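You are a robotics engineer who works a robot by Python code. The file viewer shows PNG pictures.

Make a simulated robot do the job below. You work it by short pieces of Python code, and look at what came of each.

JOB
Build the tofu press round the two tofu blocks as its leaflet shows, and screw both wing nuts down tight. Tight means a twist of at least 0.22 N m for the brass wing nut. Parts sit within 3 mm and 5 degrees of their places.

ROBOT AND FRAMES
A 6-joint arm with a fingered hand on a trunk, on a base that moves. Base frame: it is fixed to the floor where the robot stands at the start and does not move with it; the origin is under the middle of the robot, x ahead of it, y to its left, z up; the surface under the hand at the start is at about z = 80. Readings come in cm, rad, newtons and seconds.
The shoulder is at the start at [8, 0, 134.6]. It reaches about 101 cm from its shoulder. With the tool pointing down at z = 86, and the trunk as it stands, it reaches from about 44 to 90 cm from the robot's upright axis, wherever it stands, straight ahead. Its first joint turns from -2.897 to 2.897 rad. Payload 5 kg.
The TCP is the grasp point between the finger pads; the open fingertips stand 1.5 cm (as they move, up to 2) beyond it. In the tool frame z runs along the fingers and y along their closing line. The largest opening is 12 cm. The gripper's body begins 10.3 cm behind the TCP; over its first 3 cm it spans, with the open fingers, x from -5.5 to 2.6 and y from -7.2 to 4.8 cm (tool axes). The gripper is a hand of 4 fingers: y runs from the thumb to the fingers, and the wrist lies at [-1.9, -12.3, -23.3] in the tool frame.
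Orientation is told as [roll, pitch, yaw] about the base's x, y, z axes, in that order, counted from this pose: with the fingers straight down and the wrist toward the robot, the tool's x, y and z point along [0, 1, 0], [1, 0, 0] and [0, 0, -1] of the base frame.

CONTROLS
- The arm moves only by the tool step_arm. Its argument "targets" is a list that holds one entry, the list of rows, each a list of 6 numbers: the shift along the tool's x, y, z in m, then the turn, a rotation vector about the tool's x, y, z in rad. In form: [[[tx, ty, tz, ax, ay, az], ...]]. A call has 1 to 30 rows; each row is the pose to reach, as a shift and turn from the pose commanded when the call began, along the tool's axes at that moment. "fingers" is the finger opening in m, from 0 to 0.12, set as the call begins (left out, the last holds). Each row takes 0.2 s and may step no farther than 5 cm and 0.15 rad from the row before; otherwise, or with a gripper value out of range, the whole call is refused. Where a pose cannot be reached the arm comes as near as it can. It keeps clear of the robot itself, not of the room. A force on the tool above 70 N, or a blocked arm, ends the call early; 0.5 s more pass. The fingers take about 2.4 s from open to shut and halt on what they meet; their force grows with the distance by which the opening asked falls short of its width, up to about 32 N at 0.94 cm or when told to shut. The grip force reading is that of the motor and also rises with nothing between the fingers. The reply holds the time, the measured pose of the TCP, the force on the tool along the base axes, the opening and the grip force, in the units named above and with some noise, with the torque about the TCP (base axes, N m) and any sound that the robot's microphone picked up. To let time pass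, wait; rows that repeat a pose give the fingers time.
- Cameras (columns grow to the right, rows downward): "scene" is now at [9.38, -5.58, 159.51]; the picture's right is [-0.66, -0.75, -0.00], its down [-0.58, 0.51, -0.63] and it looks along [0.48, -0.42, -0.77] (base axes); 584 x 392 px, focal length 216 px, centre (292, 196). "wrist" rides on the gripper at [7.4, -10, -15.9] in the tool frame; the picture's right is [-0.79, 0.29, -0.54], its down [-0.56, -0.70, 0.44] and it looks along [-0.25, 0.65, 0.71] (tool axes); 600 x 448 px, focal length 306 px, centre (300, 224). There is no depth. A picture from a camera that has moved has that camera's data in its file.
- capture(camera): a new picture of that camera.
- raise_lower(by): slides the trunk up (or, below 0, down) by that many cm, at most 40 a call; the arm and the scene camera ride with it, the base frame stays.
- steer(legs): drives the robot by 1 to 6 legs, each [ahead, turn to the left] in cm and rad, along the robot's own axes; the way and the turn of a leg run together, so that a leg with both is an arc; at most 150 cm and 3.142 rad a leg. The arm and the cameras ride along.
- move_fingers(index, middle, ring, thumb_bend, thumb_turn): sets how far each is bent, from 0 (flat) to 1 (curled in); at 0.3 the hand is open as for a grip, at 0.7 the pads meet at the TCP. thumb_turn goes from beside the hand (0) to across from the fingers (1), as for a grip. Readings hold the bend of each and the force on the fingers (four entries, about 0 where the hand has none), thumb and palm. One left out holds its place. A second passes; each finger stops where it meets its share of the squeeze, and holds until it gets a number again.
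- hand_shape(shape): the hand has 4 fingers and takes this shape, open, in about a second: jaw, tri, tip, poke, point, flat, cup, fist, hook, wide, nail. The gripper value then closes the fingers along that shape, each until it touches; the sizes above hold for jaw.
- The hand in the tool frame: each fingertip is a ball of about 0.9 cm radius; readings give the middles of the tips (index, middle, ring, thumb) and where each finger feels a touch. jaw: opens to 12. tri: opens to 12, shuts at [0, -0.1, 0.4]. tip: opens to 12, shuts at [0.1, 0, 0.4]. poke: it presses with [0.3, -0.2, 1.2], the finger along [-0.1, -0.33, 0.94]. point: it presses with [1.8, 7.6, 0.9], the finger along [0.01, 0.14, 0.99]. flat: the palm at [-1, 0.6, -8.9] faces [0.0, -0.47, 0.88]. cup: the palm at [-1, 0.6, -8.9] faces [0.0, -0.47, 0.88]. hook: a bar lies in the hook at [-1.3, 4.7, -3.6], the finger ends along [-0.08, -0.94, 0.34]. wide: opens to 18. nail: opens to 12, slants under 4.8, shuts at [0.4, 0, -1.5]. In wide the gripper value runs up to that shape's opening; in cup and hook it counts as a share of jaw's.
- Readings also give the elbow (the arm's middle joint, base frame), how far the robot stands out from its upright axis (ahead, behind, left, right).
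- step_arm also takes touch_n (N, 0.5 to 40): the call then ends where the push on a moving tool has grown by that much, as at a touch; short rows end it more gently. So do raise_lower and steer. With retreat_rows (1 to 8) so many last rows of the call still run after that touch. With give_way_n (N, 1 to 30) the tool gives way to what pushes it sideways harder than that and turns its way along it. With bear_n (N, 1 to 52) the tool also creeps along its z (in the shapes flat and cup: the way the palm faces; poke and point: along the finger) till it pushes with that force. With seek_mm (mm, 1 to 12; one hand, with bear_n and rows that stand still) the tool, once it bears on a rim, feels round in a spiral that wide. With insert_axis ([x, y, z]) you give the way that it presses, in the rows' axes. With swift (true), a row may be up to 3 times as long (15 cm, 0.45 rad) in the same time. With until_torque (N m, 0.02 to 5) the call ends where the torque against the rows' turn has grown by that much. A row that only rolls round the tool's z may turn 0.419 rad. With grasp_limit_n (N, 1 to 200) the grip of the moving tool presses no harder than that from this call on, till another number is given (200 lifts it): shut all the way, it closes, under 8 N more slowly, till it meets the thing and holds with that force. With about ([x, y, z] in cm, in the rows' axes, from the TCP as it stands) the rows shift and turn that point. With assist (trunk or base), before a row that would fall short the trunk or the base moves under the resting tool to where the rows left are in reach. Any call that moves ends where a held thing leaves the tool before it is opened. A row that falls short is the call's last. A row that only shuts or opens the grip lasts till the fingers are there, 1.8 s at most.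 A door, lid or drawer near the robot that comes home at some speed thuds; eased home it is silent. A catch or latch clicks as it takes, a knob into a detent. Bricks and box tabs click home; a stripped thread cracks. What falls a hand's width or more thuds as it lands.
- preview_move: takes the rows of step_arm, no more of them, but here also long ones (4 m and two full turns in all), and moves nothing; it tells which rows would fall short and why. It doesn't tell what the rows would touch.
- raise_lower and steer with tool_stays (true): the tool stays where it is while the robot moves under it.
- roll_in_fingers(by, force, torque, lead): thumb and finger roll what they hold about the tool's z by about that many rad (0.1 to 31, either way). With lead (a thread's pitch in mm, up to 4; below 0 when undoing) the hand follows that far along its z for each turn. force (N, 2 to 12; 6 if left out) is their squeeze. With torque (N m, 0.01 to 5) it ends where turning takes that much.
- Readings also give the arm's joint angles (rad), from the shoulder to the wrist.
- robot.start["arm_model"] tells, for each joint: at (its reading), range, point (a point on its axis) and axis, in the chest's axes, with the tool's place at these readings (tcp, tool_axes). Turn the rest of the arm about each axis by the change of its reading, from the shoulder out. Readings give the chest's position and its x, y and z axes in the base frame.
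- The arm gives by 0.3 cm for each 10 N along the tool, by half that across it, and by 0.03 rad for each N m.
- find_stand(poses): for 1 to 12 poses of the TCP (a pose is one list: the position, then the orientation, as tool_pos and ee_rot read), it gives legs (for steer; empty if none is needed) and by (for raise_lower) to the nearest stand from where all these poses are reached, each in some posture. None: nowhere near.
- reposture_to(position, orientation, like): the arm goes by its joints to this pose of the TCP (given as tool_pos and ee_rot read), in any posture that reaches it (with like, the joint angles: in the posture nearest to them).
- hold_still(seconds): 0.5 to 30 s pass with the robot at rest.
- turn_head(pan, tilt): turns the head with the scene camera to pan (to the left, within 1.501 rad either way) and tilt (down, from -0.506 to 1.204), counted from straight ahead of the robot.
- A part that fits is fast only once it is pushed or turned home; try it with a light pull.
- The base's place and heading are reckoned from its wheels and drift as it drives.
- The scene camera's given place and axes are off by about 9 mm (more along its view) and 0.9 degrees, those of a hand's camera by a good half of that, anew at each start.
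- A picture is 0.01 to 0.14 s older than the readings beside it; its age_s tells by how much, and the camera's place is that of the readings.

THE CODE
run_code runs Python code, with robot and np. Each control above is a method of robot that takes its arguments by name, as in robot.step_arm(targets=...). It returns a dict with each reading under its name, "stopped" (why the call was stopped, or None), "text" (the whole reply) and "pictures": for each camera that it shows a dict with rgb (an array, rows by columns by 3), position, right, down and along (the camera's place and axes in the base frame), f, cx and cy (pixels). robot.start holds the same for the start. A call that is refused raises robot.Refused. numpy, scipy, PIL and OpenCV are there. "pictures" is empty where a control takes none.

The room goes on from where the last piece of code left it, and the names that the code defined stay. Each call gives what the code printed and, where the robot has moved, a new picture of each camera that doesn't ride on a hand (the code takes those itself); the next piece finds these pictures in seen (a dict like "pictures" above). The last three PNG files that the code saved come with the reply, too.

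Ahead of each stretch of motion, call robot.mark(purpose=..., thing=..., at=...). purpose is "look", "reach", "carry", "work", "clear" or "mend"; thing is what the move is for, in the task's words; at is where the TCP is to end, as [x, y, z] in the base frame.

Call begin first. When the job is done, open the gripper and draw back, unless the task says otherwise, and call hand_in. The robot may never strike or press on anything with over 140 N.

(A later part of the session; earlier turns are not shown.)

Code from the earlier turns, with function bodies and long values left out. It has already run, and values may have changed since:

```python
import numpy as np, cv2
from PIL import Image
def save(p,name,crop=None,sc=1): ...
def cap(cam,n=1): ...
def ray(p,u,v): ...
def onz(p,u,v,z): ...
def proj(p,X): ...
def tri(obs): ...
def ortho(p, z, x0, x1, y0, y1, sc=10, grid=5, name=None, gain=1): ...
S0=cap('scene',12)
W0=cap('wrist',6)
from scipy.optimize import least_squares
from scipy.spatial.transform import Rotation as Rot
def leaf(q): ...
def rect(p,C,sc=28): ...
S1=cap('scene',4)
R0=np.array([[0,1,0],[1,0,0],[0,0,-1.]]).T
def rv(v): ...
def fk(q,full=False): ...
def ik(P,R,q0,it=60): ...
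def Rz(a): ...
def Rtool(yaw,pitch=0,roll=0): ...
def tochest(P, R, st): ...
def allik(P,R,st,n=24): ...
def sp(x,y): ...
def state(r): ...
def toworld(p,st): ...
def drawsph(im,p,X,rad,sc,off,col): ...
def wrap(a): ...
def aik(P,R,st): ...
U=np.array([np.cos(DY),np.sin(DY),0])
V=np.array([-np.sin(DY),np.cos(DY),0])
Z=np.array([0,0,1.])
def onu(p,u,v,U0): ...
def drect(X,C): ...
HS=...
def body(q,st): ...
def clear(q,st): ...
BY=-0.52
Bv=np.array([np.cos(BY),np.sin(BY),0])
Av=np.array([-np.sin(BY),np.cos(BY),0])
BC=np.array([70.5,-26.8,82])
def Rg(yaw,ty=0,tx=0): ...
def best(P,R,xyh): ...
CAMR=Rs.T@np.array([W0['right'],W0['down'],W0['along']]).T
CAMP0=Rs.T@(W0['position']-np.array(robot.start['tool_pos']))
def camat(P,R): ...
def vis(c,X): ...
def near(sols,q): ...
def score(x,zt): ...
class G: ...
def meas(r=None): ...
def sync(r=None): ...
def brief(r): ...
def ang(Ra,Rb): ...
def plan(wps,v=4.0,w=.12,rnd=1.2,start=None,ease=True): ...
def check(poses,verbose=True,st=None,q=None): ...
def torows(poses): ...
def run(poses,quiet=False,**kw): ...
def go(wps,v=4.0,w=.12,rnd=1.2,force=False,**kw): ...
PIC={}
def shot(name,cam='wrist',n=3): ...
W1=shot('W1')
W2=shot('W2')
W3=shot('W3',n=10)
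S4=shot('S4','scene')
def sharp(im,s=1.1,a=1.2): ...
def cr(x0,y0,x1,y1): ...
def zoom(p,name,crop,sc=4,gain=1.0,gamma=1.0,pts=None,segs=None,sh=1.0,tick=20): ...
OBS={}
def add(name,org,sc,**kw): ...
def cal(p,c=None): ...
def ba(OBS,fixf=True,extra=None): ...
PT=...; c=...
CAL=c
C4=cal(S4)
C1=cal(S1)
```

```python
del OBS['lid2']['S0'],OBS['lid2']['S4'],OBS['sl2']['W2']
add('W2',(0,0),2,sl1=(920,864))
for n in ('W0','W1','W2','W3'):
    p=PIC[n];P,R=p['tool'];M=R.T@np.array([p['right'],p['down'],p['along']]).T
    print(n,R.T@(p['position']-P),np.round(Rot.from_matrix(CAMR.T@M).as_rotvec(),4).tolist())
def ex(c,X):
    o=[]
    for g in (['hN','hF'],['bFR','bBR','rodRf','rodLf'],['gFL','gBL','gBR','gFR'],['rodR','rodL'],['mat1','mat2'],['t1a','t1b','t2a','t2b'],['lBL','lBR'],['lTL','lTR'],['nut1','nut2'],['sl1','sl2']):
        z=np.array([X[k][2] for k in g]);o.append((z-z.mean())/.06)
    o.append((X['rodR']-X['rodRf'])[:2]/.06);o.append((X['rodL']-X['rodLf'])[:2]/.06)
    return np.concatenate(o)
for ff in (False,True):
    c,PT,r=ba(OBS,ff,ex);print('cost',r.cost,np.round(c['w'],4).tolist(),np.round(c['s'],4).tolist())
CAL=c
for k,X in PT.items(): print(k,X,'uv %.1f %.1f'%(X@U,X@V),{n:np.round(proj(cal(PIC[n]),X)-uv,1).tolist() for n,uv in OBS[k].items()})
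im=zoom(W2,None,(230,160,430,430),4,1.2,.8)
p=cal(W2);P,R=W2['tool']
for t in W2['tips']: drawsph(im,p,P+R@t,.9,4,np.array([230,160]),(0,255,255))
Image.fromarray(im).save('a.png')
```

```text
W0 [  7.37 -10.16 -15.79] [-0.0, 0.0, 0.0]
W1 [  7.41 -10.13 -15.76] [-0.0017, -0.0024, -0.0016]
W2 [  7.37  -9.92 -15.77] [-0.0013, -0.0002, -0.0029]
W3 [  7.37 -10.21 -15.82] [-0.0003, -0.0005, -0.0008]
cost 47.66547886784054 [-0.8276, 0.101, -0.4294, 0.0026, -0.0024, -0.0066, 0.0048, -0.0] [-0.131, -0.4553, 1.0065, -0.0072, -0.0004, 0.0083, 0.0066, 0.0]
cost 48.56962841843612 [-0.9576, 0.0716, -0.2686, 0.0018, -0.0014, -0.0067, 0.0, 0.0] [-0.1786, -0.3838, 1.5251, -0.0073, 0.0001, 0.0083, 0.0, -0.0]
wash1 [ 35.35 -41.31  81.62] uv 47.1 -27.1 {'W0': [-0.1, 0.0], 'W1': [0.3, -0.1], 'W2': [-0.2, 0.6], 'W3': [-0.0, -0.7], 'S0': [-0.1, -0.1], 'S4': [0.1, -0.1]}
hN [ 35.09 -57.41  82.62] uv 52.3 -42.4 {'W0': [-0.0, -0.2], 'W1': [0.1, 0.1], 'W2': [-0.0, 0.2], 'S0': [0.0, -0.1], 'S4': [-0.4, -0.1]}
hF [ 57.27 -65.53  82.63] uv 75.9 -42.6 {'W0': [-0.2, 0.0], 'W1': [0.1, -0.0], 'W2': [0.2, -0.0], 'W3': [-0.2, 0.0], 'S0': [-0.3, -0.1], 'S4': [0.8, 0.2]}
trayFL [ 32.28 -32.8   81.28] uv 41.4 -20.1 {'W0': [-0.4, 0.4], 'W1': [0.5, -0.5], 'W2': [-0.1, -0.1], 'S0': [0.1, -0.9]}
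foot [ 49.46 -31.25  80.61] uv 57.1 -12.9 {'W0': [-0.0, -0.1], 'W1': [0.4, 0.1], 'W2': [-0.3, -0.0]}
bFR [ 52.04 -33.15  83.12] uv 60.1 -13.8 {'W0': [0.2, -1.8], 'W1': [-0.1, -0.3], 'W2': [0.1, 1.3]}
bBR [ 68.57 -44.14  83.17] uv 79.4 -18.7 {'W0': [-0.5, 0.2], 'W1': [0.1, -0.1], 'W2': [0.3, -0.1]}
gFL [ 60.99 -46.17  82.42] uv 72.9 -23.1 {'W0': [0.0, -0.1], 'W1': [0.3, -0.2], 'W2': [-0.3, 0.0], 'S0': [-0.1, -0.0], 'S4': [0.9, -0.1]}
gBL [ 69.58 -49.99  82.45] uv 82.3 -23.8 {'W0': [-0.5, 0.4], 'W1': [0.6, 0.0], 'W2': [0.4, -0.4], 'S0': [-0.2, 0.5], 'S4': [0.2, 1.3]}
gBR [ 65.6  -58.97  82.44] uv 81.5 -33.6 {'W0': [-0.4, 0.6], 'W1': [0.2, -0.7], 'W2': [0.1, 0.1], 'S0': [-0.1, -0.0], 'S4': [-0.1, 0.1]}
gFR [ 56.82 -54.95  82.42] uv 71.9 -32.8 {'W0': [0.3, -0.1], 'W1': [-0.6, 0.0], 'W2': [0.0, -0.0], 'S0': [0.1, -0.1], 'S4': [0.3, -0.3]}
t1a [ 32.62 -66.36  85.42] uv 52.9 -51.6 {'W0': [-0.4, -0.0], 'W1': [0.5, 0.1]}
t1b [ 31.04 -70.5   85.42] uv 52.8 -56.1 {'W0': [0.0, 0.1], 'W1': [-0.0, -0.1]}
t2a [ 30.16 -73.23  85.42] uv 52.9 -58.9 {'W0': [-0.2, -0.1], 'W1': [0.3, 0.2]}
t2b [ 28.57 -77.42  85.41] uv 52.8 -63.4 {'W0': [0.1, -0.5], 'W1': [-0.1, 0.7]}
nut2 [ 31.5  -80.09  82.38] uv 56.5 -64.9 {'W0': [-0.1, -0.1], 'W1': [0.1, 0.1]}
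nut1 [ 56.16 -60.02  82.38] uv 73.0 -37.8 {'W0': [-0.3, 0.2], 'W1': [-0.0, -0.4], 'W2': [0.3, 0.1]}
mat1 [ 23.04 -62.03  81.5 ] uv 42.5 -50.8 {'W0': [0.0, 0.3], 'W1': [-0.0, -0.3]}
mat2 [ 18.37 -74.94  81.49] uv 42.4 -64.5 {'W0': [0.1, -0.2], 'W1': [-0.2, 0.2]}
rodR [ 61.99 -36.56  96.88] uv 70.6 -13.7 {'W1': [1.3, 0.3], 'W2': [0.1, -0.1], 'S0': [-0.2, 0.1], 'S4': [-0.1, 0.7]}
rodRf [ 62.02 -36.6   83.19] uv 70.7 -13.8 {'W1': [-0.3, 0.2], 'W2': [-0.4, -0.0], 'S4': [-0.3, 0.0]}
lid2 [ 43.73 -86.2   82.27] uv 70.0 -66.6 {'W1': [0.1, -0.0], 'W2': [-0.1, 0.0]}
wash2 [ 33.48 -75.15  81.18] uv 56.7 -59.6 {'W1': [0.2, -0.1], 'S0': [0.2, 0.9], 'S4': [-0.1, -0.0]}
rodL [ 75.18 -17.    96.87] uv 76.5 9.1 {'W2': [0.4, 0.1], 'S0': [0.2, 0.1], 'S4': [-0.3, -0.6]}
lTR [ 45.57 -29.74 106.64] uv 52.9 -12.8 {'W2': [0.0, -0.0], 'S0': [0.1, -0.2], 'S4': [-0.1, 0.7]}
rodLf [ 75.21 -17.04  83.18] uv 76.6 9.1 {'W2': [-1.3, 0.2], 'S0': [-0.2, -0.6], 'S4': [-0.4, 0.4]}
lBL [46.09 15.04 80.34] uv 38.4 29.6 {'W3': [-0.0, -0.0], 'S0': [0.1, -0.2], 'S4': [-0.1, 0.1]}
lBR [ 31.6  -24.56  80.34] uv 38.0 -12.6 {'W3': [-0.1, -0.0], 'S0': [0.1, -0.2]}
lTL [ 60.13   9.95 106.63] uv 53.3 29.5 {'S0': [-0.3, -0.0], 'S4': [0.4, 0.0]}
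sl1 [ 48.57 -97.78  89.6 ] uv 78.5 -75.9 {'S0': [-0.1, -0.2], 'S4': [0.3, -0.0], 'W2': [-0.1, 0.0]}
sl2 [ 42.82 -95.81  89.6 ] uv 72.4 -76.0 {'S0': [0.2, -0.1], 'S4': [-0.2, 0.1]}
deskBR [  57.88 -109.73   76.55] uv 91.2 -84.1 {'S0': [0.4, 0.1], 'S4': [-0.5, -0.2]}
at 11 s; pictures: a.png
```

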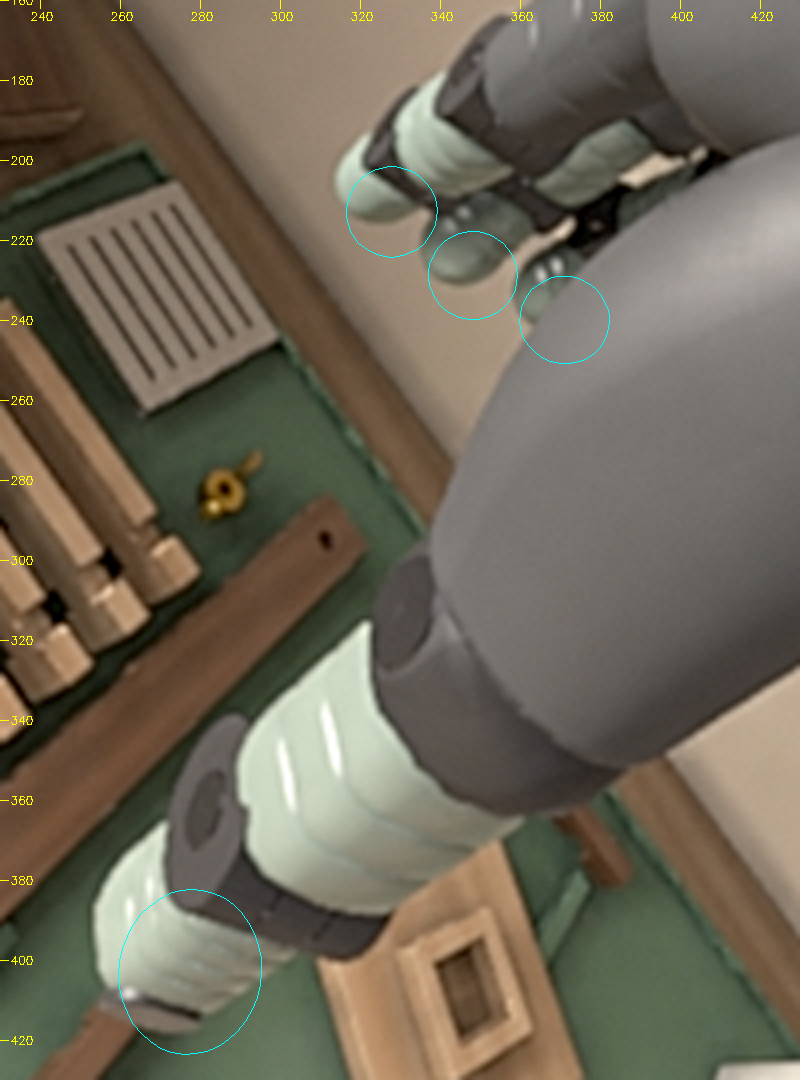

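```python
def shot(name,cam='wrist',n=4):
    ps=[robot.capture(camera=cam)['pictures'][cam] for i in range(n+1)][1:]
    p=dict(ps[-1]);p['rgbf']=np.mean([x['rgb'].astype(np.float32) for x in ps],0);p['rgb']=np.clip(p['rgbf']+.5,0,255).astype(np.uint8)
    for k in ('position','right','down','along'): p[k]=np.mean([x[k] for x in ps],0)
    p['spread']=np.ptp([x['position'] for x in ps],axis=0).max()
    if cam=='wrist': p['tool']=toolof(p)
    p['state']=state(G.last);p['tips']=np.array(G.last['fingertips']);PIC[name]=p;return p
def orth(M): u,_,vt=np.linalg.svd(M);return u@vt
CAMR=orth(CAMR)
def toolof(p):
    p=p.get('raw',p);R=orth(np.array([p['right'],p['down'],p['along']]).T)@CAMR.T;return p['position']-R@CAMP0,R
for n in ('W0','W1','W2','W3'): PIC[n]['tool']=toolof(PIC[n]);print(n,PIC[n]['tool'][0])
LEAF=np.array([PT['lTL'],PT['lTR'],PT['lBR'],PT['lBL']])
def uvz(X): X=np.asarray(X);return np.stack([X@U,X@V,X[...,2]],-1)
c0,c1,c2,c3=[cal(PIC[n]) for n in ('W0','W1','W2','W3')];C0=cal(S0);C4=cal(S4)
for z in (80.0,80.5):
  print('desk front',uvz(onz(c1,0,208,z)),uvz(onz(c1,195,448,z)),uvz(onz(c3,0,228,z)),uvz(onz(c3,170,448,z)),uvz(onz(C4,150+1396/5,140+463/5,z)))
  print('desk back',uvz(onz(c2,440/3,30/3,z)),uvz(onz(c2,1020/3,850/3,z)),uvz(onz(C4,150+1088/5,140+62/5,z)),uvz(onz(C4,150,140+360/5,z)))
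for z in (30,40,50,55,60,65): print('undershelf',z,uvz(onz(c3,0,322,z)),uvz(onz(c3,95,440,z)),uvz(onz(C0,215,337,z)),uvz(onz(c0,30,240,z)))
zoom(S0,'a.png',(140,250,400,380),5,2.5,.75)
zoom(W3,'b.png',(0,200,220,448),4,2.5,.75)
zoom(W0,'c.png',(0,150,300,448),3,2.,.75);
```

```text
W0 [ 12.27 -70.44 102.52]
W1 [ 12.22 -70.32 119.48]
W2 [ 36.11 -51.97 111.95]
W3 [ 27.59 -20.6  107.02]
desk front [ 30.94 -28.74  80.  ] [ 29.95 -74.11  80.  ] [31.55 17.31 80.  ] [ 30.78 -13.76  80.  ] [ 30.51 -79.09  80.  ]
desk back [89.73 34.22 80.  ] [ 86.74 -45.66  80.  ] [ 88.22 -81.39  80.  ] [90.96 45.95 80.  ]
desk front [ 30.87 -29.    80.5 ] [ 29.88 -73.97  80.5 ] [31.36 16.99 80.5 ] [ 30.6  -13.69  80.5 ] [ 30.41 -78.68  80.5 ]
desk back [89.17 33.49 80.5 ] [ 86.22 -45.54  80.5 ] [ 87.82 -80.98  80.5 ] [90.54 45.7  80.5 ]
undershelf 30 [39.19 25.87 30.  ] [39.26 -7.78 30.  ] [38.68 29.18 30.  ] [ 36.86 -21.18  30.  ]
undershelf 40 [36.67 22.09 40.  ] [36.73 -7.79 40.  ] [36.61 26.73 40.  ] [ 35.22 -25.39  40.  ]
undershelf 50 [34.15 18.31 50.  ] [34.2 -7.8 50. ] [34.53 24.27 50.  ] [ 33.57 -29.59  50.  ]
undershelf 55 [32.88 16.42 55.  ] [32.93 -7.81 55.  ] [33.49 23.04 55.  ] [ 32.75 -31.69  55.  ]
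undershelf 60 [31.62 14.53 60.  ] [31.67 -7.81 60.  ] [32.45 21.81 60.  ] [ 31.92 -33.8   60.  ]
undershelf 65 [30.36 12.64 65.  ] [30.4  -7.82 65.  ] [31.41 20.58 65.  ] [ 31.1 -35.9  65. ]
at 11 s; pictures: a.png, b.png, c.png
```

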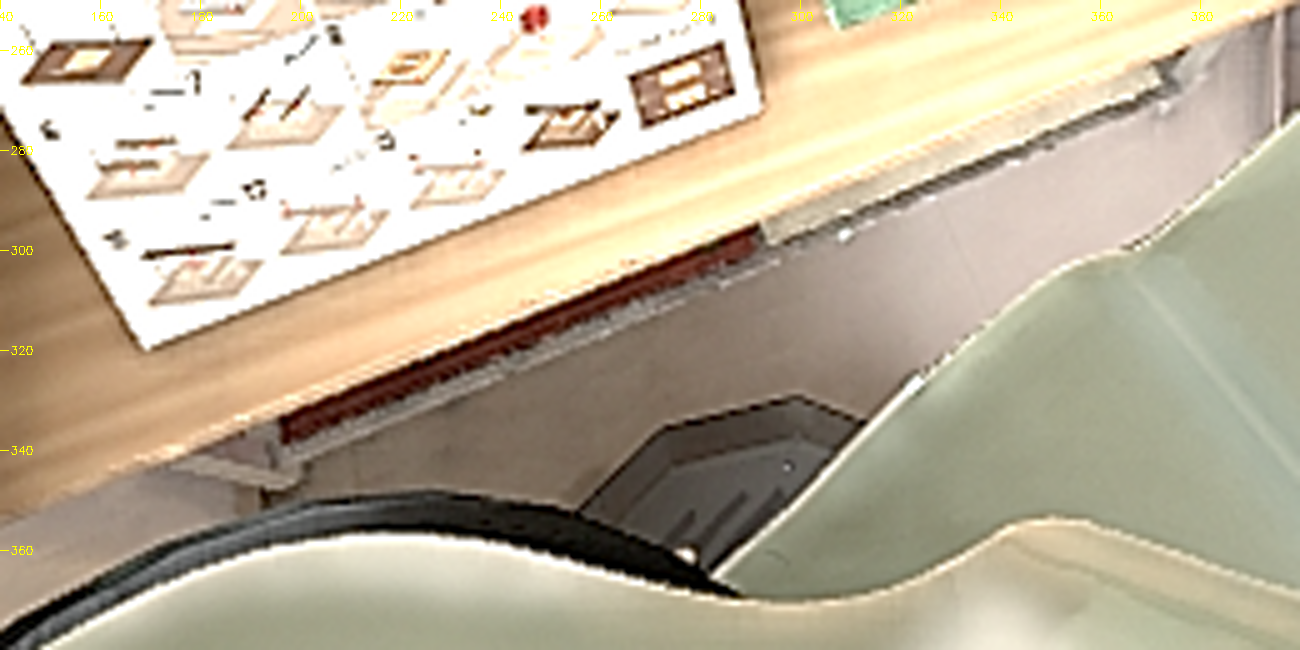

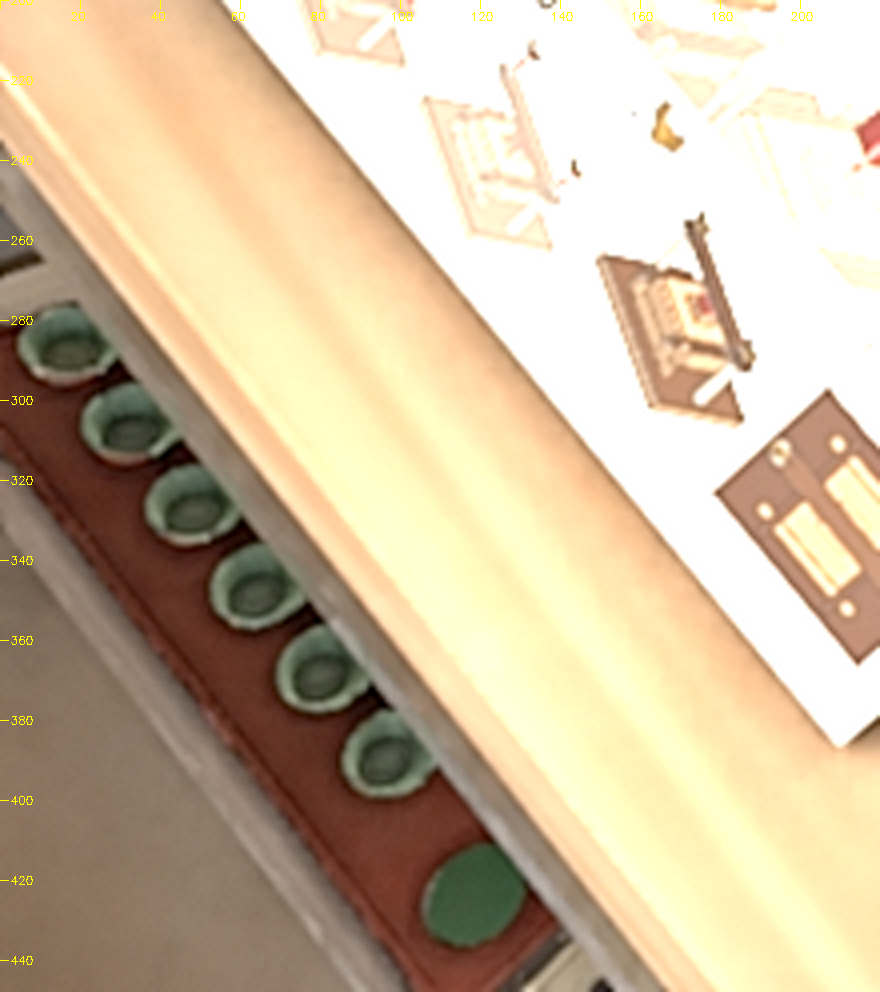

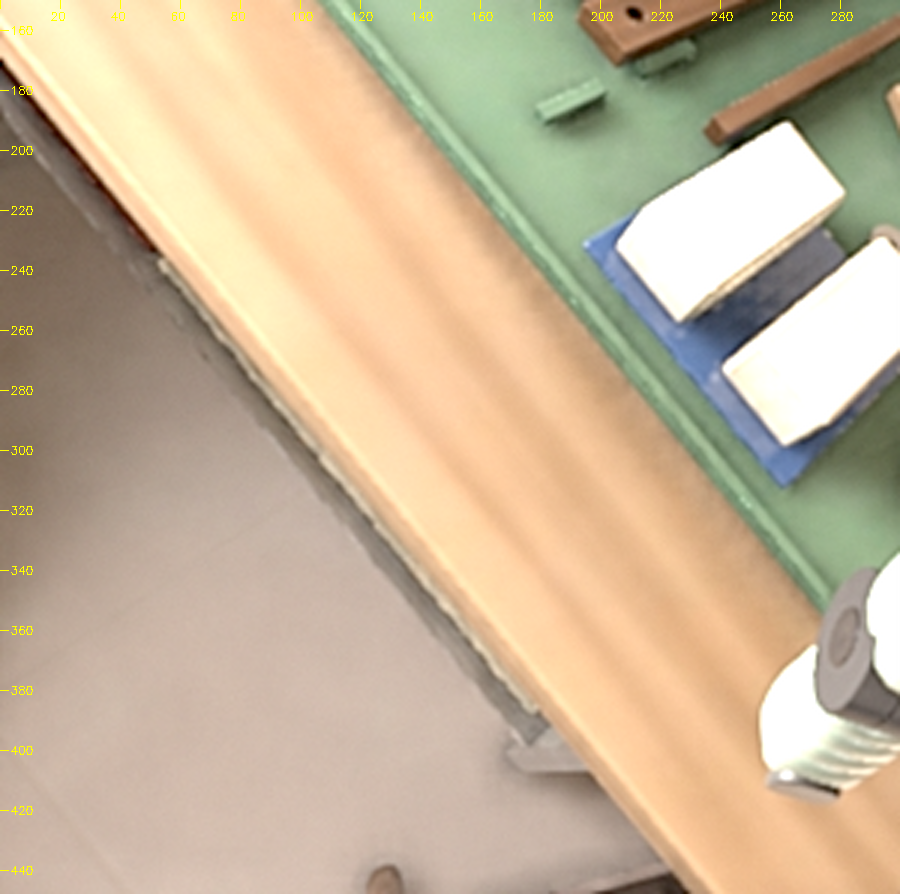

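```python
DY=-0.355;U=np.array([np.cos(DY),np.sin(DY),0]);V=np.array([-np.sin(DY),np.cos(DY),0])
print('wall',uvz(onz(c2,440/3,30/3,80.3)),uvz(onz(c2,1020/3,850/3,80.3)),uvz(onz(C4,150+1088/5,140+62/5,80.3)))
WALL=87.3
def setbase(c,yaw):
    global BC,BY,Bv,Av
    BC=np.array(c,float);BY=yaw;Bv=np.array([np.cos(BY),np.sin(BY),0]);Av=np.array([-np.sin(BY),np.cos(BY),0])
d=PT['rodL']-PT['rodR'];setbase([*(PT['rodL']+PT['rodR'])[:2]/2,83.2],np.arctan2(-d[0],d[1]));print(BC,BY)
def B(b,a,h=0): return BC+b*Bv+a*Av+h*Z
def clear(q,st):
    X,rad=body(q,st)
    return (drect(X,LEAF)-rad).min(),(WALL-X@U-rad).min()
def body(q,st):
    p,R,pts,axs=fk(q,True);t=np.linspace(0,1,6)[:,None];t2=np.linspace(0,1,10)[:,None]
    X=np.r_[pts[1]+t*(pts[3]-pts[1]),[pts[3]],pts[4]+t2*(pts[5]-pts[4]),[pts[5]],p+HS[:,:3]@R.T]
    rad=np.r_[[7]*6,7.8,[5.3]*10,6.3,HS[:,3]]
    return toworld(X,st),rad
def best(P,Rs,xyh,zs=(138,144,150,156)):
    b=(-99,None,None,None)
    for i,R in enumerate(Rs):
      for z in zs:
        s=[*xyh,z]
        for q in aik(P,R,s):
            if q[3]<.42 or abs(q[5])>1.95 or (q[1]<-.3): continue
            c=min(clear(q,s))
            if c>b[0]: b=(round(float(c),1),z,i,q)
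            break
    return b
H=np.pi/2
tests=[('ctr R',B(0,0,1),[Rg(BY+H)]),('left log R',B(0,5.7,3),[Rg(BY+H)]),('right log',B(3,-5.7,3),[Rg(BY+H)]),('front T-back',B(-5.7,0,1.5),[Rg(BY+2*H),Rg(BY+2*H,-.2)]),('front2 T-back',B(-5.7,0,4.5),[Rg(BY+2*H),Rg(BY+2*H,-.2)]),('back',B(5.7,0,1.5),[Rg(BY),Rg(BY,.2)]),('bar F',B(0,0,10),[Rg(BY)]),('nutL',B(0,11.8,12),[Rg(BY+k*H/2) for k in range(-1,4)]),('nutR',B(0,-11.8,12),[Rg(BY+k*H/2) for k in range(-1,4)])]
print([t[0] for t in tests])
for sx,sy in [(0,-28),(0,-34),(0,-40),(6,-28),(6,-34),(6,-40),(12,-28),(12,-34),(12,-40),(18,-34),(18,-42)]:
    h=-.6;xyh=(sx-8*np.cos(h),sy-8*np.sin(h),h)
    print((sx,sy),[best(P,Rs,xyh)[:3] for n,P,Rs in tests])
for z in (10,20,30): print(z,[onz(C0,140+a/5,250+b/5,z)[:2] for a,b in [(580,512),(662,428),(797,395),(865,422)]])
```

```text
wall [88.91 35.03 80.3 ] [ 87.06 -44.37  80.3 ] [ 89.1 -79.9  80.3]
[ 68.59 -26.78  83.2 ] -0.5932421558660765
['ctr R', 'left log R', 'right log', 'front T-back', 'front2 T-back', 'back', 'bar F', 'nutL', 'nutR']
(0, -28) [(1.8, 144, 0), (-1.8, 138, 0), (6.1, 144, 0), (-99, None, None), (-99, None, None), (-1.2, 150, 1), (5.2, 156, 0), (5.1, 144, 3), (9.8, 150, 3)]
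(0, -34) [(2.8, 144, 0), (-0.6, 138, 0), (6.4, 138, 0), (-99, None, None), (-99, None, None), (-1.0, 150, 1), (5.5, 156, 0), (5.1, 144, 3), (9.8, 156, 3)]
(0, -40) [(4.3, 144, 0), (1.1, 138, 0), (6.4, 138, 0), (-99, None, None), (-99, None, None), (-0.1, 150, 1), (5.9, 156, 0), (5.1, 138, 3), (9.7, 156, 3)]
(6, -28) [(1.6, 150, 0), (2.2, 150, 0), (5.8, 150, 0), (-99, None, None), (1.6, 144, 1), (1.6, 156, 0), (4.2, 156, 0), (6.7, 144, 0), (9.8, 156, 3)]
(6, -34) [(2.9, 150, 0), (2.7, 150, 0), (6.4, 150, 0), (0.4, 138, 1), (1.6, 144, 1), (1.8, 156, 0), (4.3, 156, 0), (5.1, 156, 3), (9.8, 156, 3)]
(6, -40) [(4.5, 150, 0), (4.1, 150, 0), (6.4, 138, 0), (1.6, 138, 1), (1.6, 144, 1), (0.5, 156, 1), (4.6, 156, 0), (5.1, 150, 3), (9.7, 156, 3)]
(12, -28) [(2.5, 156, 0), (3.2, 156, 0), (6.2, 156, 0), (1.6, 150, 1), (1.6, 150, 1), (-0.6, 156, 0), (3.5, 156, 0), (6.8, 156, 0), (9.8, 156, 3)]
(12, -34) [(3.6, 156, 0), (3.7, 156, 0), (6.4, 156, 0), (1.6, 150, 1), (1.6, 150, 1), (-0.3, 156, 0), (3.6, 156, 0), (6.8, 150, 0), (9.8, 156, 3)]
(12, -40) [(5.2, 156, 0), (5.0, 156, 0), (6.4, 138, 0), (1.6, 150, 1), (1.6, 150, 1), (0.4, 156, 0), (3.7, 156, 0), (6.2, 144, 0), (9.7, 156, 3)]
(18, -34) [(2.5, 156, 0), (1.7, 156, 0), (6.3, 156, 0), (1.6, 156, 1), (1.6, 156, 1), (-1.6, 156, 0), (3.0, 156, 0), (6.8, 156, 0), (9.8, 156, 3)]
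(18, -42) [(5.6, 138, 0), (4.1, 156, 0), (6.4, 138, 0), (1.6, 156, 1), (1.6, 156, 1), (-0.6, 156, 0), (3.0, 156, 0), (6.8, 150, 0), (9.7, 156, 3)]
10 [array([30.14,  4.2 ]), array([30.33, -7.56]), array([ 22.38, -21.54]), array([ 15.17, -25.64])]
20 [array([28.81,  3.49]), array([28.99, -7.47]), array([ 21.58, -20.51]), array([ 14.85, -24.34])]
30 [array([27.49,  2.79]), array([27.65, -7.39]), array([ 20.78, -19.48]), array([ 14.53, -23.04])]
at 11 s; pictures: none, as the robot has not moved
```

```python
print(G.last['text'])
def prev(poses):
    r=robot.preview_move(targets=[torows(poses)]);return r
for P,R in [([20,0,100],Rtool(0)),([30,0,90],Rtool(0)),([-10,-30,100],Rtool(-H)),([-10,-20,100],Rtool(H)),([-10,-10,100],Rtool(H)),([-10,0,100],Rtool(H)),([-20,-15,100],Rtool(H)),([0,0,100],Rtool(H))]:
    r=prev([(np.array(P,float),R)]);print(P,r['text'],'\n')
```

```text
t: 10.8
tool_pos: [27.65, -20.6, 107.01]
ee_rot: [-0.002, -0.255, 0.04]
contact_force: [-0.2, -0.2, 0.4]
moment: [-0.02, -0.01, -0.04]
gripper_width: 11.97
finger_force: 0.0
shape: jaw
bend: [0.3, 0.3, 0.3, 0.3, 0.97]
finger forces: [0.0, 0.0, 0.0, 0.0, 0.1, 0.0]
fingertips: [[0.78, 6.81, 0.38], [-1.47, 6.88, 0.49], [-3.52, 6.88, -0.06], [0.03, -6.91, 0.21]]
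joint angles: [1.491, -0.279, 0.0, 2.417, 0.967, -1.881, -1.089]
elbow: [7.48, 7.65, 111.81]
joints allow a turn about the tool's z of: [0.524, -0.175]
trunk travel left (down, up): [-79.5, 4.5]
robot x, y, heading: [0.17, 0.05, 0.005]
stands out: [36.1, 29.6, 33.8, 33.8]
chest position: [0.09, -0.08, 151.69]
chest axes: [[1.0, 0.0, 0.0], [0.0, 1.0, 0.0001], [0.0, -0.0001, 1.0]]
head pan, tilt: [-0.7, 0.951]
[20, 0, 100] would fall short: row 1 (row 1: joint 3 at its end (1 is at the shoulder); short by 11.5 cm and 0.14 rad; no clear posture reaches the last pose from here; it does with the base -30.0 cm ahead and 0.0 to the left; it does with the tool turned by [0.262, 0.0, 0.0] rad about the base axes; with assist the robot looks for a place from which the rows are in reach)
fingertips at the last pose, as now bent (base frame): [[26.7, 0.7, 99.6], [26.8, -1.5, 99.5], [26.8, -3.7, 100.0], [13.0, -0.1, 99.8]] 

[30, 0, 90] would fall short: row 1 (row 1: the arm would meet the robot's body; short by 10.6 cm and 0.105 rad; no clear posture reaches the last pose from here; it does with the base 10.0 cm ahead and 0.0 to the left; it does with the tool turned by [0.192, -0.192, 0.0] rad about the base axes; with assist the robot looks for a place from which the rows are in reach)
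fingertips at the last pose, as now bent (base frame): [[36.7, 0.7, 89.6], [36.9, -1.5, 89.5], [36.9, -3.7, 90.0], [23.0, -0.1, 89.8]] 

[-10, -30, 100] would fall short: row 1 (row 1: the arm would meet the robot's body; short by 17.6 cm and 0.733 rad; no clear posture reaches the last pose from here; it does with the base -10.0 cm ahead and 0.0 to the left; it does with the tool turned by [0.0, 0.262, 0.0] rad about the base axes; with assist the robot looks for a place from which the rows are in reach)
fingertips at the last pose, as now bent (base frame): [[-9.3, -36.9, 99.6], [-11.5, -37.0, 99.5], [-13.7, -37.0, 100.0], [-10.1, -23.2, 99.8]] 

[-10, -20, 100] would fall short: row 1 (row 1: joint 5 at its end (1 is at the shoulder); short by 35.6 cm and 1.449 rad; no clear posture reaches the last pose from here; with assist the robot looks for a place from which the rows are in reach)
fingertips at the last pose, as now bent (base frame): [[-10.9, -13.3, 99.6], [-8.6, -13.2, 99.5], [-6.5, -13.2, 100.0], [-10.0, -27.0, 99.8]] 

[-10, -10, 100] would fall short: row 1 (row 1: joint 5 at its end (1 is at the shoulder); short by 36.9 cm and 1.449 rad; no clear posture reaches the last pose from here; with assist the robot looks for a place from which the rows are in reach)
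fingertips at the last pose, as now bent (base frame): [[-10.9, -3.3, 99.6], [-8.7, -3.2, 99.5], [-6.5, -3.2, 100.0], [-10.1, -17.0, 99.8]] 

[-10, 0, 100] would fall short: row 1 (row 1: joint 5 at its end (1 is at the shoulder); short by 40.3 cm and 1.449 rad; no clear posture reaches the last pose from here; with assist the robot looks for a place from which the rows are in reach)
fingertips at the last pose, as now bent (base frame): [[-10.9, 6.7, 99.6], [-8.7, 6.8, 99.5], [-6.5, 6.8, 100.0], [-10.1, -7.0, 99.8]] 

[-20, -15, 100] would fall short: row 1 (row 1: joint 5 at its end (1 is at the shoulder); short by 45.5 cm and 1.466 rad; no clear posture reaches the last pose from here; with assist the robot looks for a place from which the rows are in reach)
fingertips at the last pose, as now bent (base frame): [[-20.9, -8.3, 99.6], [-18.7, -8.2, 99.5], [-16.5, -8.2, 100.0], [-20.1, -22.0, 99.8]] 

[0, 0, 100] would fall short: row 1 (row 1: joint 5 at its end (1 is at the shoulder); short by 32.1 cm and 1.431 rad; no clear posture reaches the last pose from here; it does with the base -60.0 cm ahead and 0.0 to the left; with assist the robot looks for a place from which the rows are in reach)
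fingertips at the last pose, as now bent (base frame): [[-0.9, 6.7, 99.6], [1.3, 6.8, 99.5], [3.5, 6.8, 100.0], [-0.1, -7.0, 99.8]]
at 11 s; pictures: scene
```

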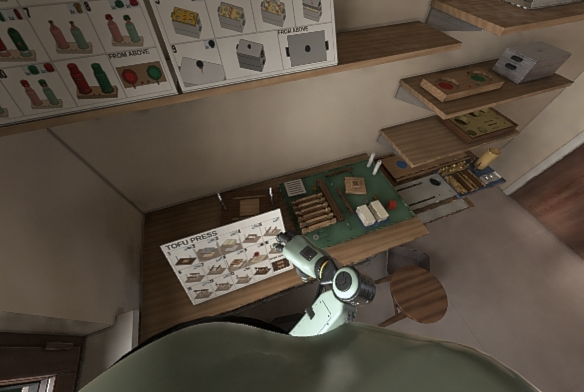

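```python
q,st=state(G.last)
def jpath(qs,n):
    out=[]
    for a,b,k in zip(qs[:-1],qs[1:],n):
        for t in np.linspace(0,1,k+1)[1:]:
            qq=np.array(a)+t*(np.array(b)-np.array(a));p,R=fk(qq);out.append((toworld(p,st),Rz(st[2])@R,qq))
    return out
for q2,q4,q6 in ((.25,.5,-.6),(.1,.45,-.5),(-.1,.45,-.5),(.7,.5,-1)):
    qa=np.array([1.0,q2,0,q4,0.2,q6,-.3]);qb=qa.copy();qb[0]=2.85
    jp=jpath([q,qa,qb],[10,20]);t=prev([x[:2] for x in jp])['text']
    print(q2,t[:260].replace('\n',' '))
    import re
    m=re.search(r'row (\d+): the arm would meet',t) or re.search(r'row (\d+):',t)
    if m:
        qq=jp[int(m.group(1))-1][2];p,R,pts,_=fk(qq,True);print('  q',qq,'elbow',toworld(pts[3],st),'wrist',toworld(pts[5],st),'tcp',toworld(p,st))
```

```text
0.25 would fall short: row 23, 24, 25, 26, 27, 28, 29, 30 (row 23: the arm would meet the robot's body; short by 2.8 cm and 0.087 rad; no clear posture reaches the last pose from here; it does with the base -30.0 cm ahead and 0.0 to the left; with assist the robot 
  q [ 2.2   0.25  0.    0.5   0.2  -0.6  -0.3 ] elbow [ -0.07 -11.2  113.21] wrist [-12.07 -27.63  85.71] tcp [ -8.46 -29.91  59.64]
0.1 would fall short: row 23, 24, 25, 26, 27, 28, 29, 30 (row 23: the arm would meet the robot's body; short by 0.6 cm and 0.035 rad; no clear posture reaches the last pose from here; it does with the base -20.0 cm ahead and 0.0 to the left and the trunk moved by 
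  q [ 2.2   0.1   0.    0.45  0.2  -0.5  -0.3 ] elbow [  3.42  -6.44 111.58] wrist [ -5.12 -18.12  80.58] tcp [ -0.28 -18.07  54.62]
-0.1 every row is in reach fingertips at the last pose, as now bent (base frame): [[5.7, -6.9, 47.7], [4.9, -4.9, 47.4], [3.7, -3.0, 47.5], [13.8, -1.4, 57.3]]
0.7 would fall short: row 23, 24, 25, 26, 27, 28, 29, 30 (row 23: the arm would meet the robot's body; short by 0.5 cm and 0.0 rad; no clear posture reaches the last pose from here; it does with the base -60.0 cm ahead and 0.0 to the left; with assist the robot lo
  q [ 2.2  0.7  0.   0.5  0.2 -1.  -0.3] elbow [ -9.14 -23.6  123.06] wrist [-27.02 -48.04 107.14] tcp [-23.16 -51.97  81.31]
at 11 s; pictures: scene
```

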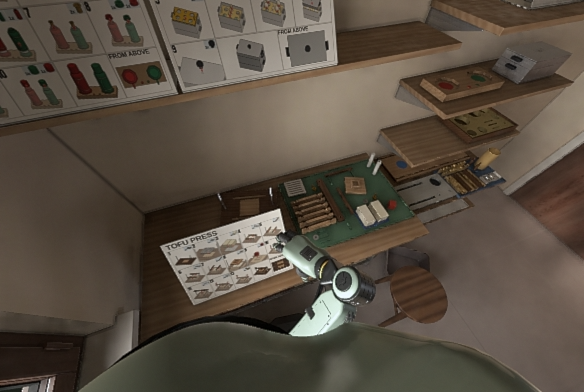

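```python
G.P=np.array([27.5,-20.4,107]);G.R=Rtool(0.04,-0.26)
tgt=(np.array([52,-54,104.]),Rg(DY))
poses=plan([([33,-42,108],Rtool(-.1,-.12)),tgt]);print(check(poses));print(prev(poses)['text'][:200])
qe=near(aik(*tgt,st),np.array([.9,.5,0,1.4,.5,-1.5,-.7]));print(qe)
for s in [(0,0,-.5),(0,0,-1),(0,0,-1.4),(1.7,-10,-1.4),(3.4,-20,-1.4),(5.4,-31.5,-1.4)]:
    s=[*s,st[3]];qe=near(aik(*tgt,s),qe);print(s,qe,np.round(clear(qe,s),1))
robot.mark(purpose='reach',thing='drain grid',at=[52,-54,104])
run(poses)
W4=shot('W4');print(W4['spread'],W4['tool'][0])
save(W4,'a.png',None,2)
```

```text
rows 14 max dq 0.14 clear leaflet/wall [12. 13.] qend [ 1.02  0.62  0.    1.25  0.39 -1.35 -0.65]
True
every row is in reach
fingertips at the last pose, as now bent (base frame): [[58.6, -55.7, 103.7], [57.9, -57.8, 103.6], [57.2, -59.8, 104.1], [45.5, -51.7, 103.9]]
[ 1.02  0.62  0.    1.25  0.39 -1.35 -0.65]
[0, 0, -0.5, np.float64(151.69)] [ 0.47  0.55  0.    1.37  0.36 -1.39 -0.58] [16.2 13. ]
[0, 0, -1, np.float64(151.69)] [-0.1   0.53  0.    1.41  0.32 -1.38 -0.52] [16.2 13. ]
[0, 0, -1.4, np.float64(151.69)] [-0.55  0.56  0.    1.36  0.3  -1.35 -0.47] [16.2 13. ]
[1.7, -10, -1.4, np.float64(151.69)] [-0.66  0.36  0.    1.7   0.23 -1.45 -0.34] [16.2 13. ]
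[3.4, -20, -1.4, np.float64(151.69)] [-0.81  0.19  0.    1.94  0.14 -1.5  -0.2 ] [16.2 13. ]
[5.4, -31.5, -1.4, np.float64(151.69)] [-1.05  0.03  0.    2.15 -0.   -1.53  0.  ] [16.2 13. ]
t 14.1 pos [52.04, -53.97, 103.96] rot [-0.001, 0.002, -0.355] F [-0.1, 0.6, -0.5] M [0.01, -0.02, 0.06] w 11.97 ff 0.0 [0.0, 0.1, 0.0, 0.0, 0.0, 0.0] stop None q [1.018, 0.625, 0.0, 1.25, 0.384, -1.356, -0.644] z 151.69
  >> joints allow a turn about the tool's z of: [2.269, -0.873]
0.0 [ 51.85 -53.96 104.08]
at 14 s; pictures: scene, a.png
```

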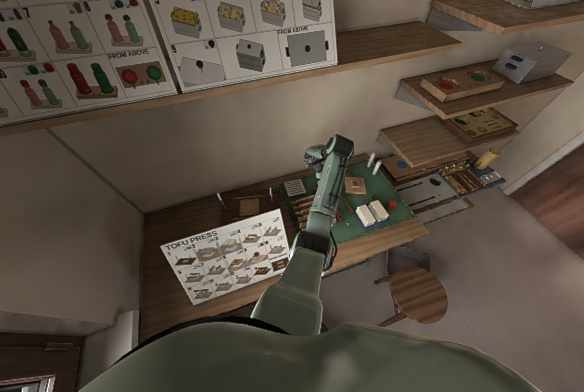

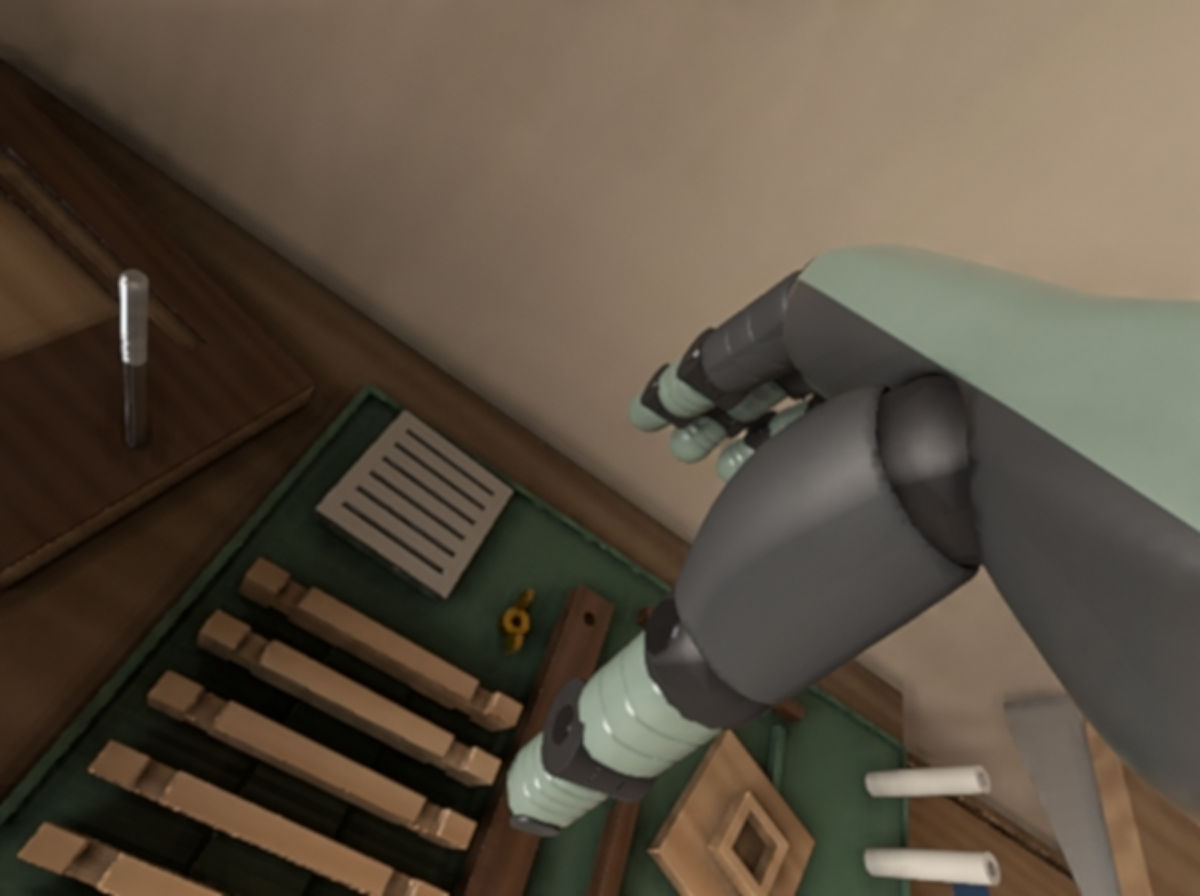

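```python
for i in range(3):
    r=robot.hold_still(seconds=0.5);G.last=r
    p=robot.capture(camera='wrist')['pictures']['wrist'];P,R=toolof(p)
    print(r['t'],r['tool_pos'],r['ee_rot'],P,np.round(Rot.from_matrix(R@R0.T).as_euler('xyz'),4).tolist(),p['position'],r['chest position'],r['contact_force'])
W4b=shot('W4b');print(np.abs(W4b['rgbf']-W4['rgbf']).mean())
g0=cv2.cvtColor(W4['rgbf'],cv2.COLOR_RGB2GRAY)[200:,:240];g1=cv2.cvtColor(W4b['rgbf'],cv2.COLOR_RGB2GRAY)[200:,:240]
print(cv2.phaseCorrelate(g0,g1),proj(W4,PT['gFL']),proj(W4b,PT['gFL']))
```

```text
14.6 [52.04, -53.96, 103.93] [-0.003, 0.001, -0.355] [ 52.01 -54.03 104.  ] [-0.002, 0.0031, -0.3544] [ 45.1  -43.58 119.81] [0.1, -0.11, 151.69] [-0.2, 0.1, 0.1]
15.1 [52.04, -53.95, 103.92] [-0.003, 0.001, -0.355] [ 52.   -54.02 104.  ] [-0.002, 0.0031, -0.3544] [ 45.09 -43.58 119.81] [0.1, -0.1, 151.69] [-0.5, 0.3, -0.1]
15.6 [52.03, -53.95, 103.92] [-0.003, 0.001, -0.355] [ 52.   -54.02 104.  ] [-0.002, 0.0032, -0.3544] [ 45.09 -43.58 119.81] [0.1, -0.1, 151.69] [-0.1, -0.1, -0.6]
3.3921423
((0.043016712564210025, 0.16703761114391114), 0.9794916803995768) [147.54 253.89] [146.27 255.06]
at 16 s; pictures: scene
```

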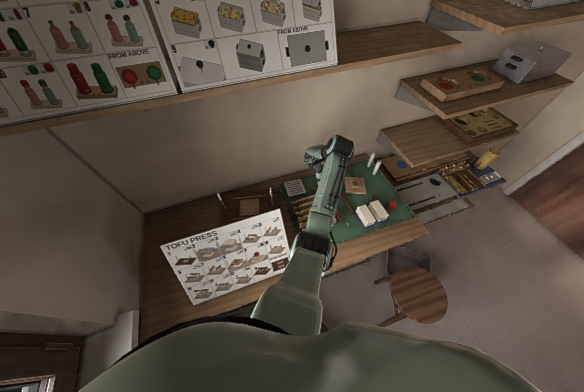

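```python
def look(name,n=4,scene=False):
    G.last=robot.hold_still(seconds=0.5);p=shot(name,'wrist',n)
    if scene: shot(name+'s','scene',n)
    return p
del PIC['W4'];W4=W4b;PIC['W4']=PIC.pop('W4b')
robot.mark(purpose='reach',thing='drain grid (stand from where the tray and the press base are both in reach)',at=[52,-54,104])
r=robot.steer(legs=[[0,-1.40],[32,0]],tool_stays=True);G.last=r;brief(r);print(r['robot x, y, heading'],r['stands out'])
W5=look('W5',scene=True);sync();brief(G.last);print(W5['tool'][0])
save(W5,'a.png',None,2);save(np.clip(PIC['W5s']['rgbf']*1.5,0,255).astype(np.uint8),'b.png',None,2.4)
```

```text
t 34.7 pos [50.92, -54.91, 104.16] rot [-0.002, -0.002, -0.376] F [0.2, 0.1, 0.6] M [-0.03, 0.0, 0.04] w 11.97 ff 0.1 [0.1, 0.1, 0.0, 0.0, 0.1, 0.0] stop stopped in leg 2: the robot was blocked (the scanner: something stands in the base's way); the commanded pose is now the measured one q [-0.827, 0.136, 0.0, 2.018, 0.117, -1.517, -0.166] z 151.7
  >> stops so far: 1
  >> stopped in leg 2: the robot was blocked (the scanner: something stands in the base's way); the commanded pose is now the measured one
[3.88, -22.75, -1.397] [48.2, 29.6, 48.6, 33.8]
t 35.2 pos [50.92, -54.91, 104.16] rot [-0.002, -0.002, -0.376] F [0.1, 1.1, -0.1] M [0.0, -0.01, 0.0] w 11.97 ff 0.0 [0.0, 0.0, 0.0, 0.0, 0.0, 0.1] stop None q [-0.827, 0.136, 0.0, 2.018, 0.117, -1.517, -0.166] z 151.7
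  >> mean force: [0.01, -0.39, 0.01]
  >> stops so far: 1
[ 50.84 -55.   104.15]
at 35 s; pictures: scene, a.png, b.png
```

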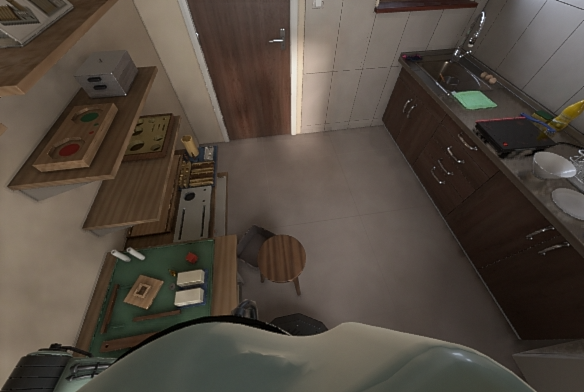

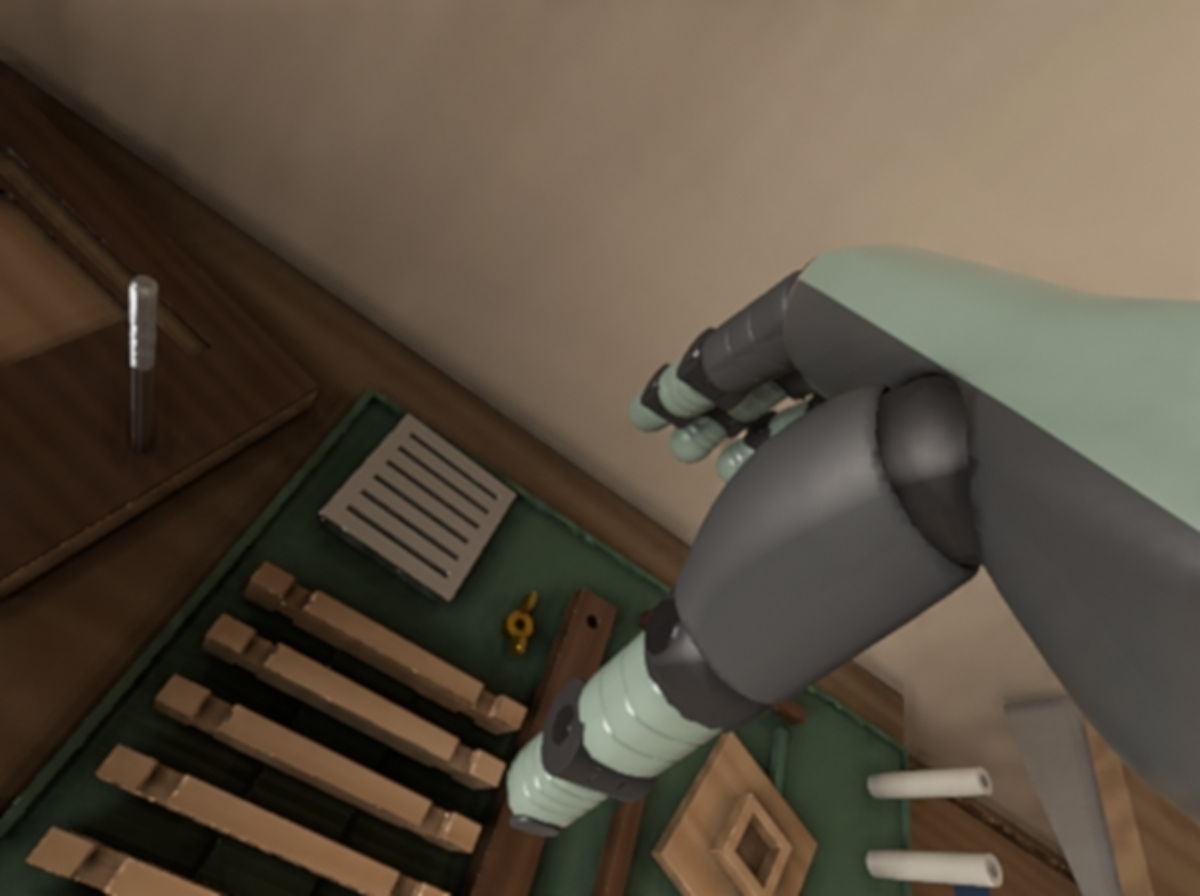

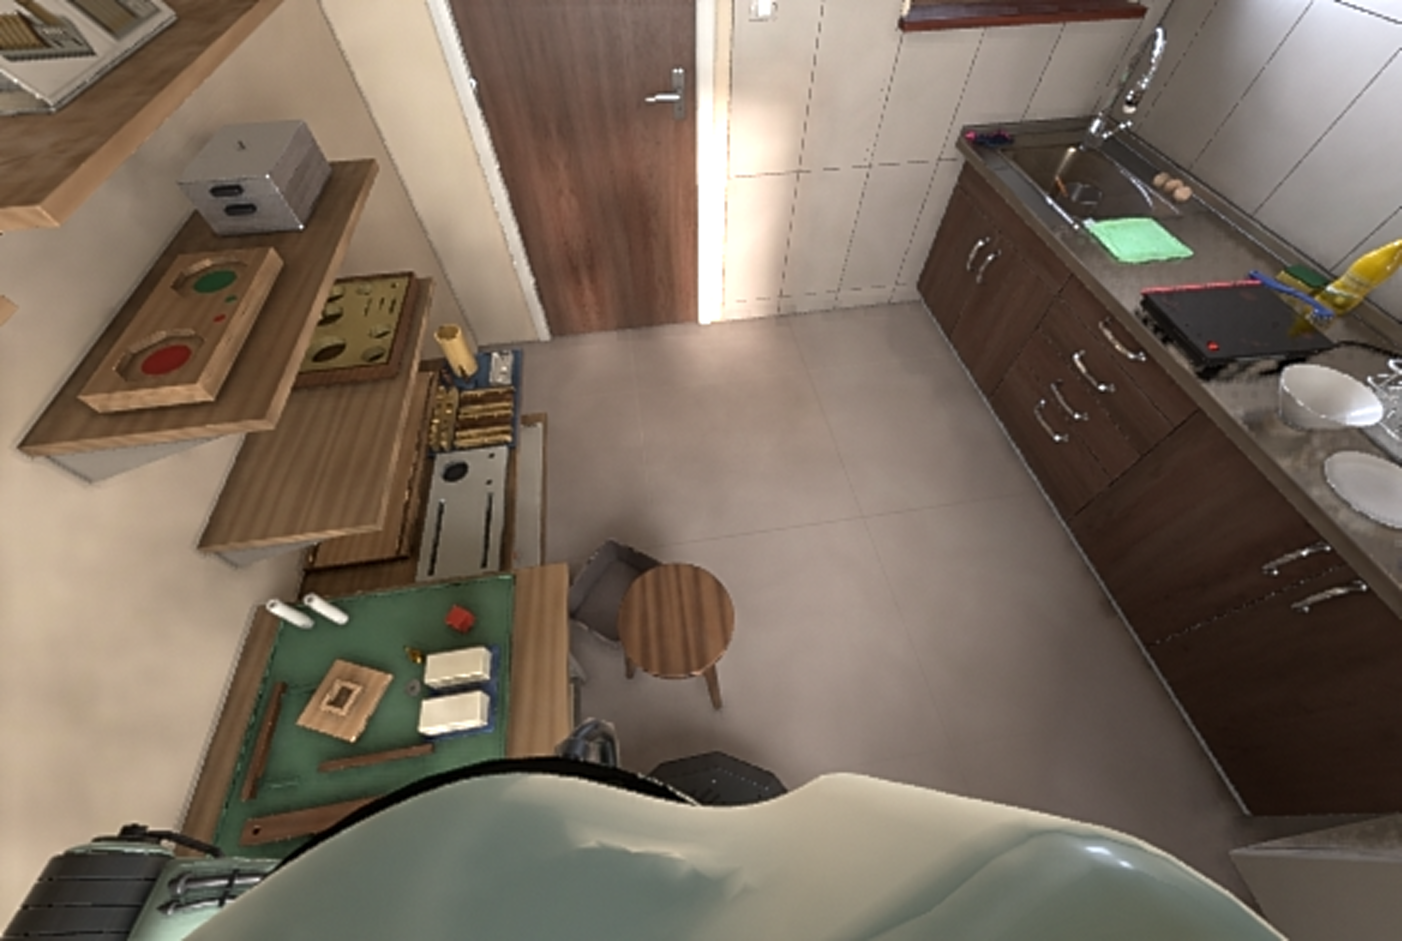

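```python
q,st=state(G.last)
BD=[]
for q1 in (0,-.4,-.8,-1.1,-1.4,-1.7):
    qa=np.array([q1,0.05,0,1.8,0.1,-1.3,0]);qb=np.array([q1,-.75,0,2.0,0.1,-.7,0])
    jp=jpath([q,qa,qb],[6,24]);t=prev([x[:2] for x in jp])['text']
    m=re.search(r'row (\d+): the arm would meet',t)
    if m:
        qq=jp[int(m.group(1))-1][2];p,R,pts,_=fk(qq,True);print(q1,'q',qq,'elbow',pts[3]);BD.append(qq)
    else: print(q1,t[:150])
C5=cal(PIC['W5s'])
print('foot',onz(C5,718/2.4,706/2.4,0),onz(C5,630/2.4,678/2.4,0),'seat',onz(C5,677/2.4,620/2.4,45.9),[onz(C5,a/2.4,b/2.4,20) for a,b in [(718,751),(668,762),(770,772)]])
```

```text
0 q [ 0.   -0.32  0.    1.89  0.1  -1.02  0.  ] elbow [ -1.01   0.02 -39.88]
-0.4 q [-0.4  -0.32  0.    1.89  0.1  -1.02  0.  ] elbow [ -0.3   -3.49 -39.88]
-0.8 q [-0.8  -0.35  0.    1.9   0.1  -1.    0.  ] elbow [  0.8   -7.39 -39.56]
-1.1 every row is in reach
fingertips at the last pose, as now bent (base frame): [[28.4, -33.0, 79.8], [27.8, -35.1, 79.4], [27.1, -37.3, 79.7], [15.2, -2
-1.4 every row is in reach
fingertips at the last pose, as now bent (base frame): [[28.0, -26.0, 79.8], [28.1, -28.2, 79.5], [28.1, -30.5, 79.7], [14.4, -2
-1.7 every row is in reach
fingertips at the last pose, as now bent (base frame): [[25.7, -19.5, 79.8], [26.3, -21.5, 79.4], [27.0, -23.7, 79.7], [12.8, -2
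foot [-21.   -59.87   0.  ] [ -1.04 -81.43   0.  ] seat [-17.23 -75.44  45.9 ] [array([-12.82, -47.5 ,  20.  ]), array([ -0.22, -52.01,  20.  ]), array([-21.86, -36.53,  20.  ])]
at 35 s; pictures: scene
```

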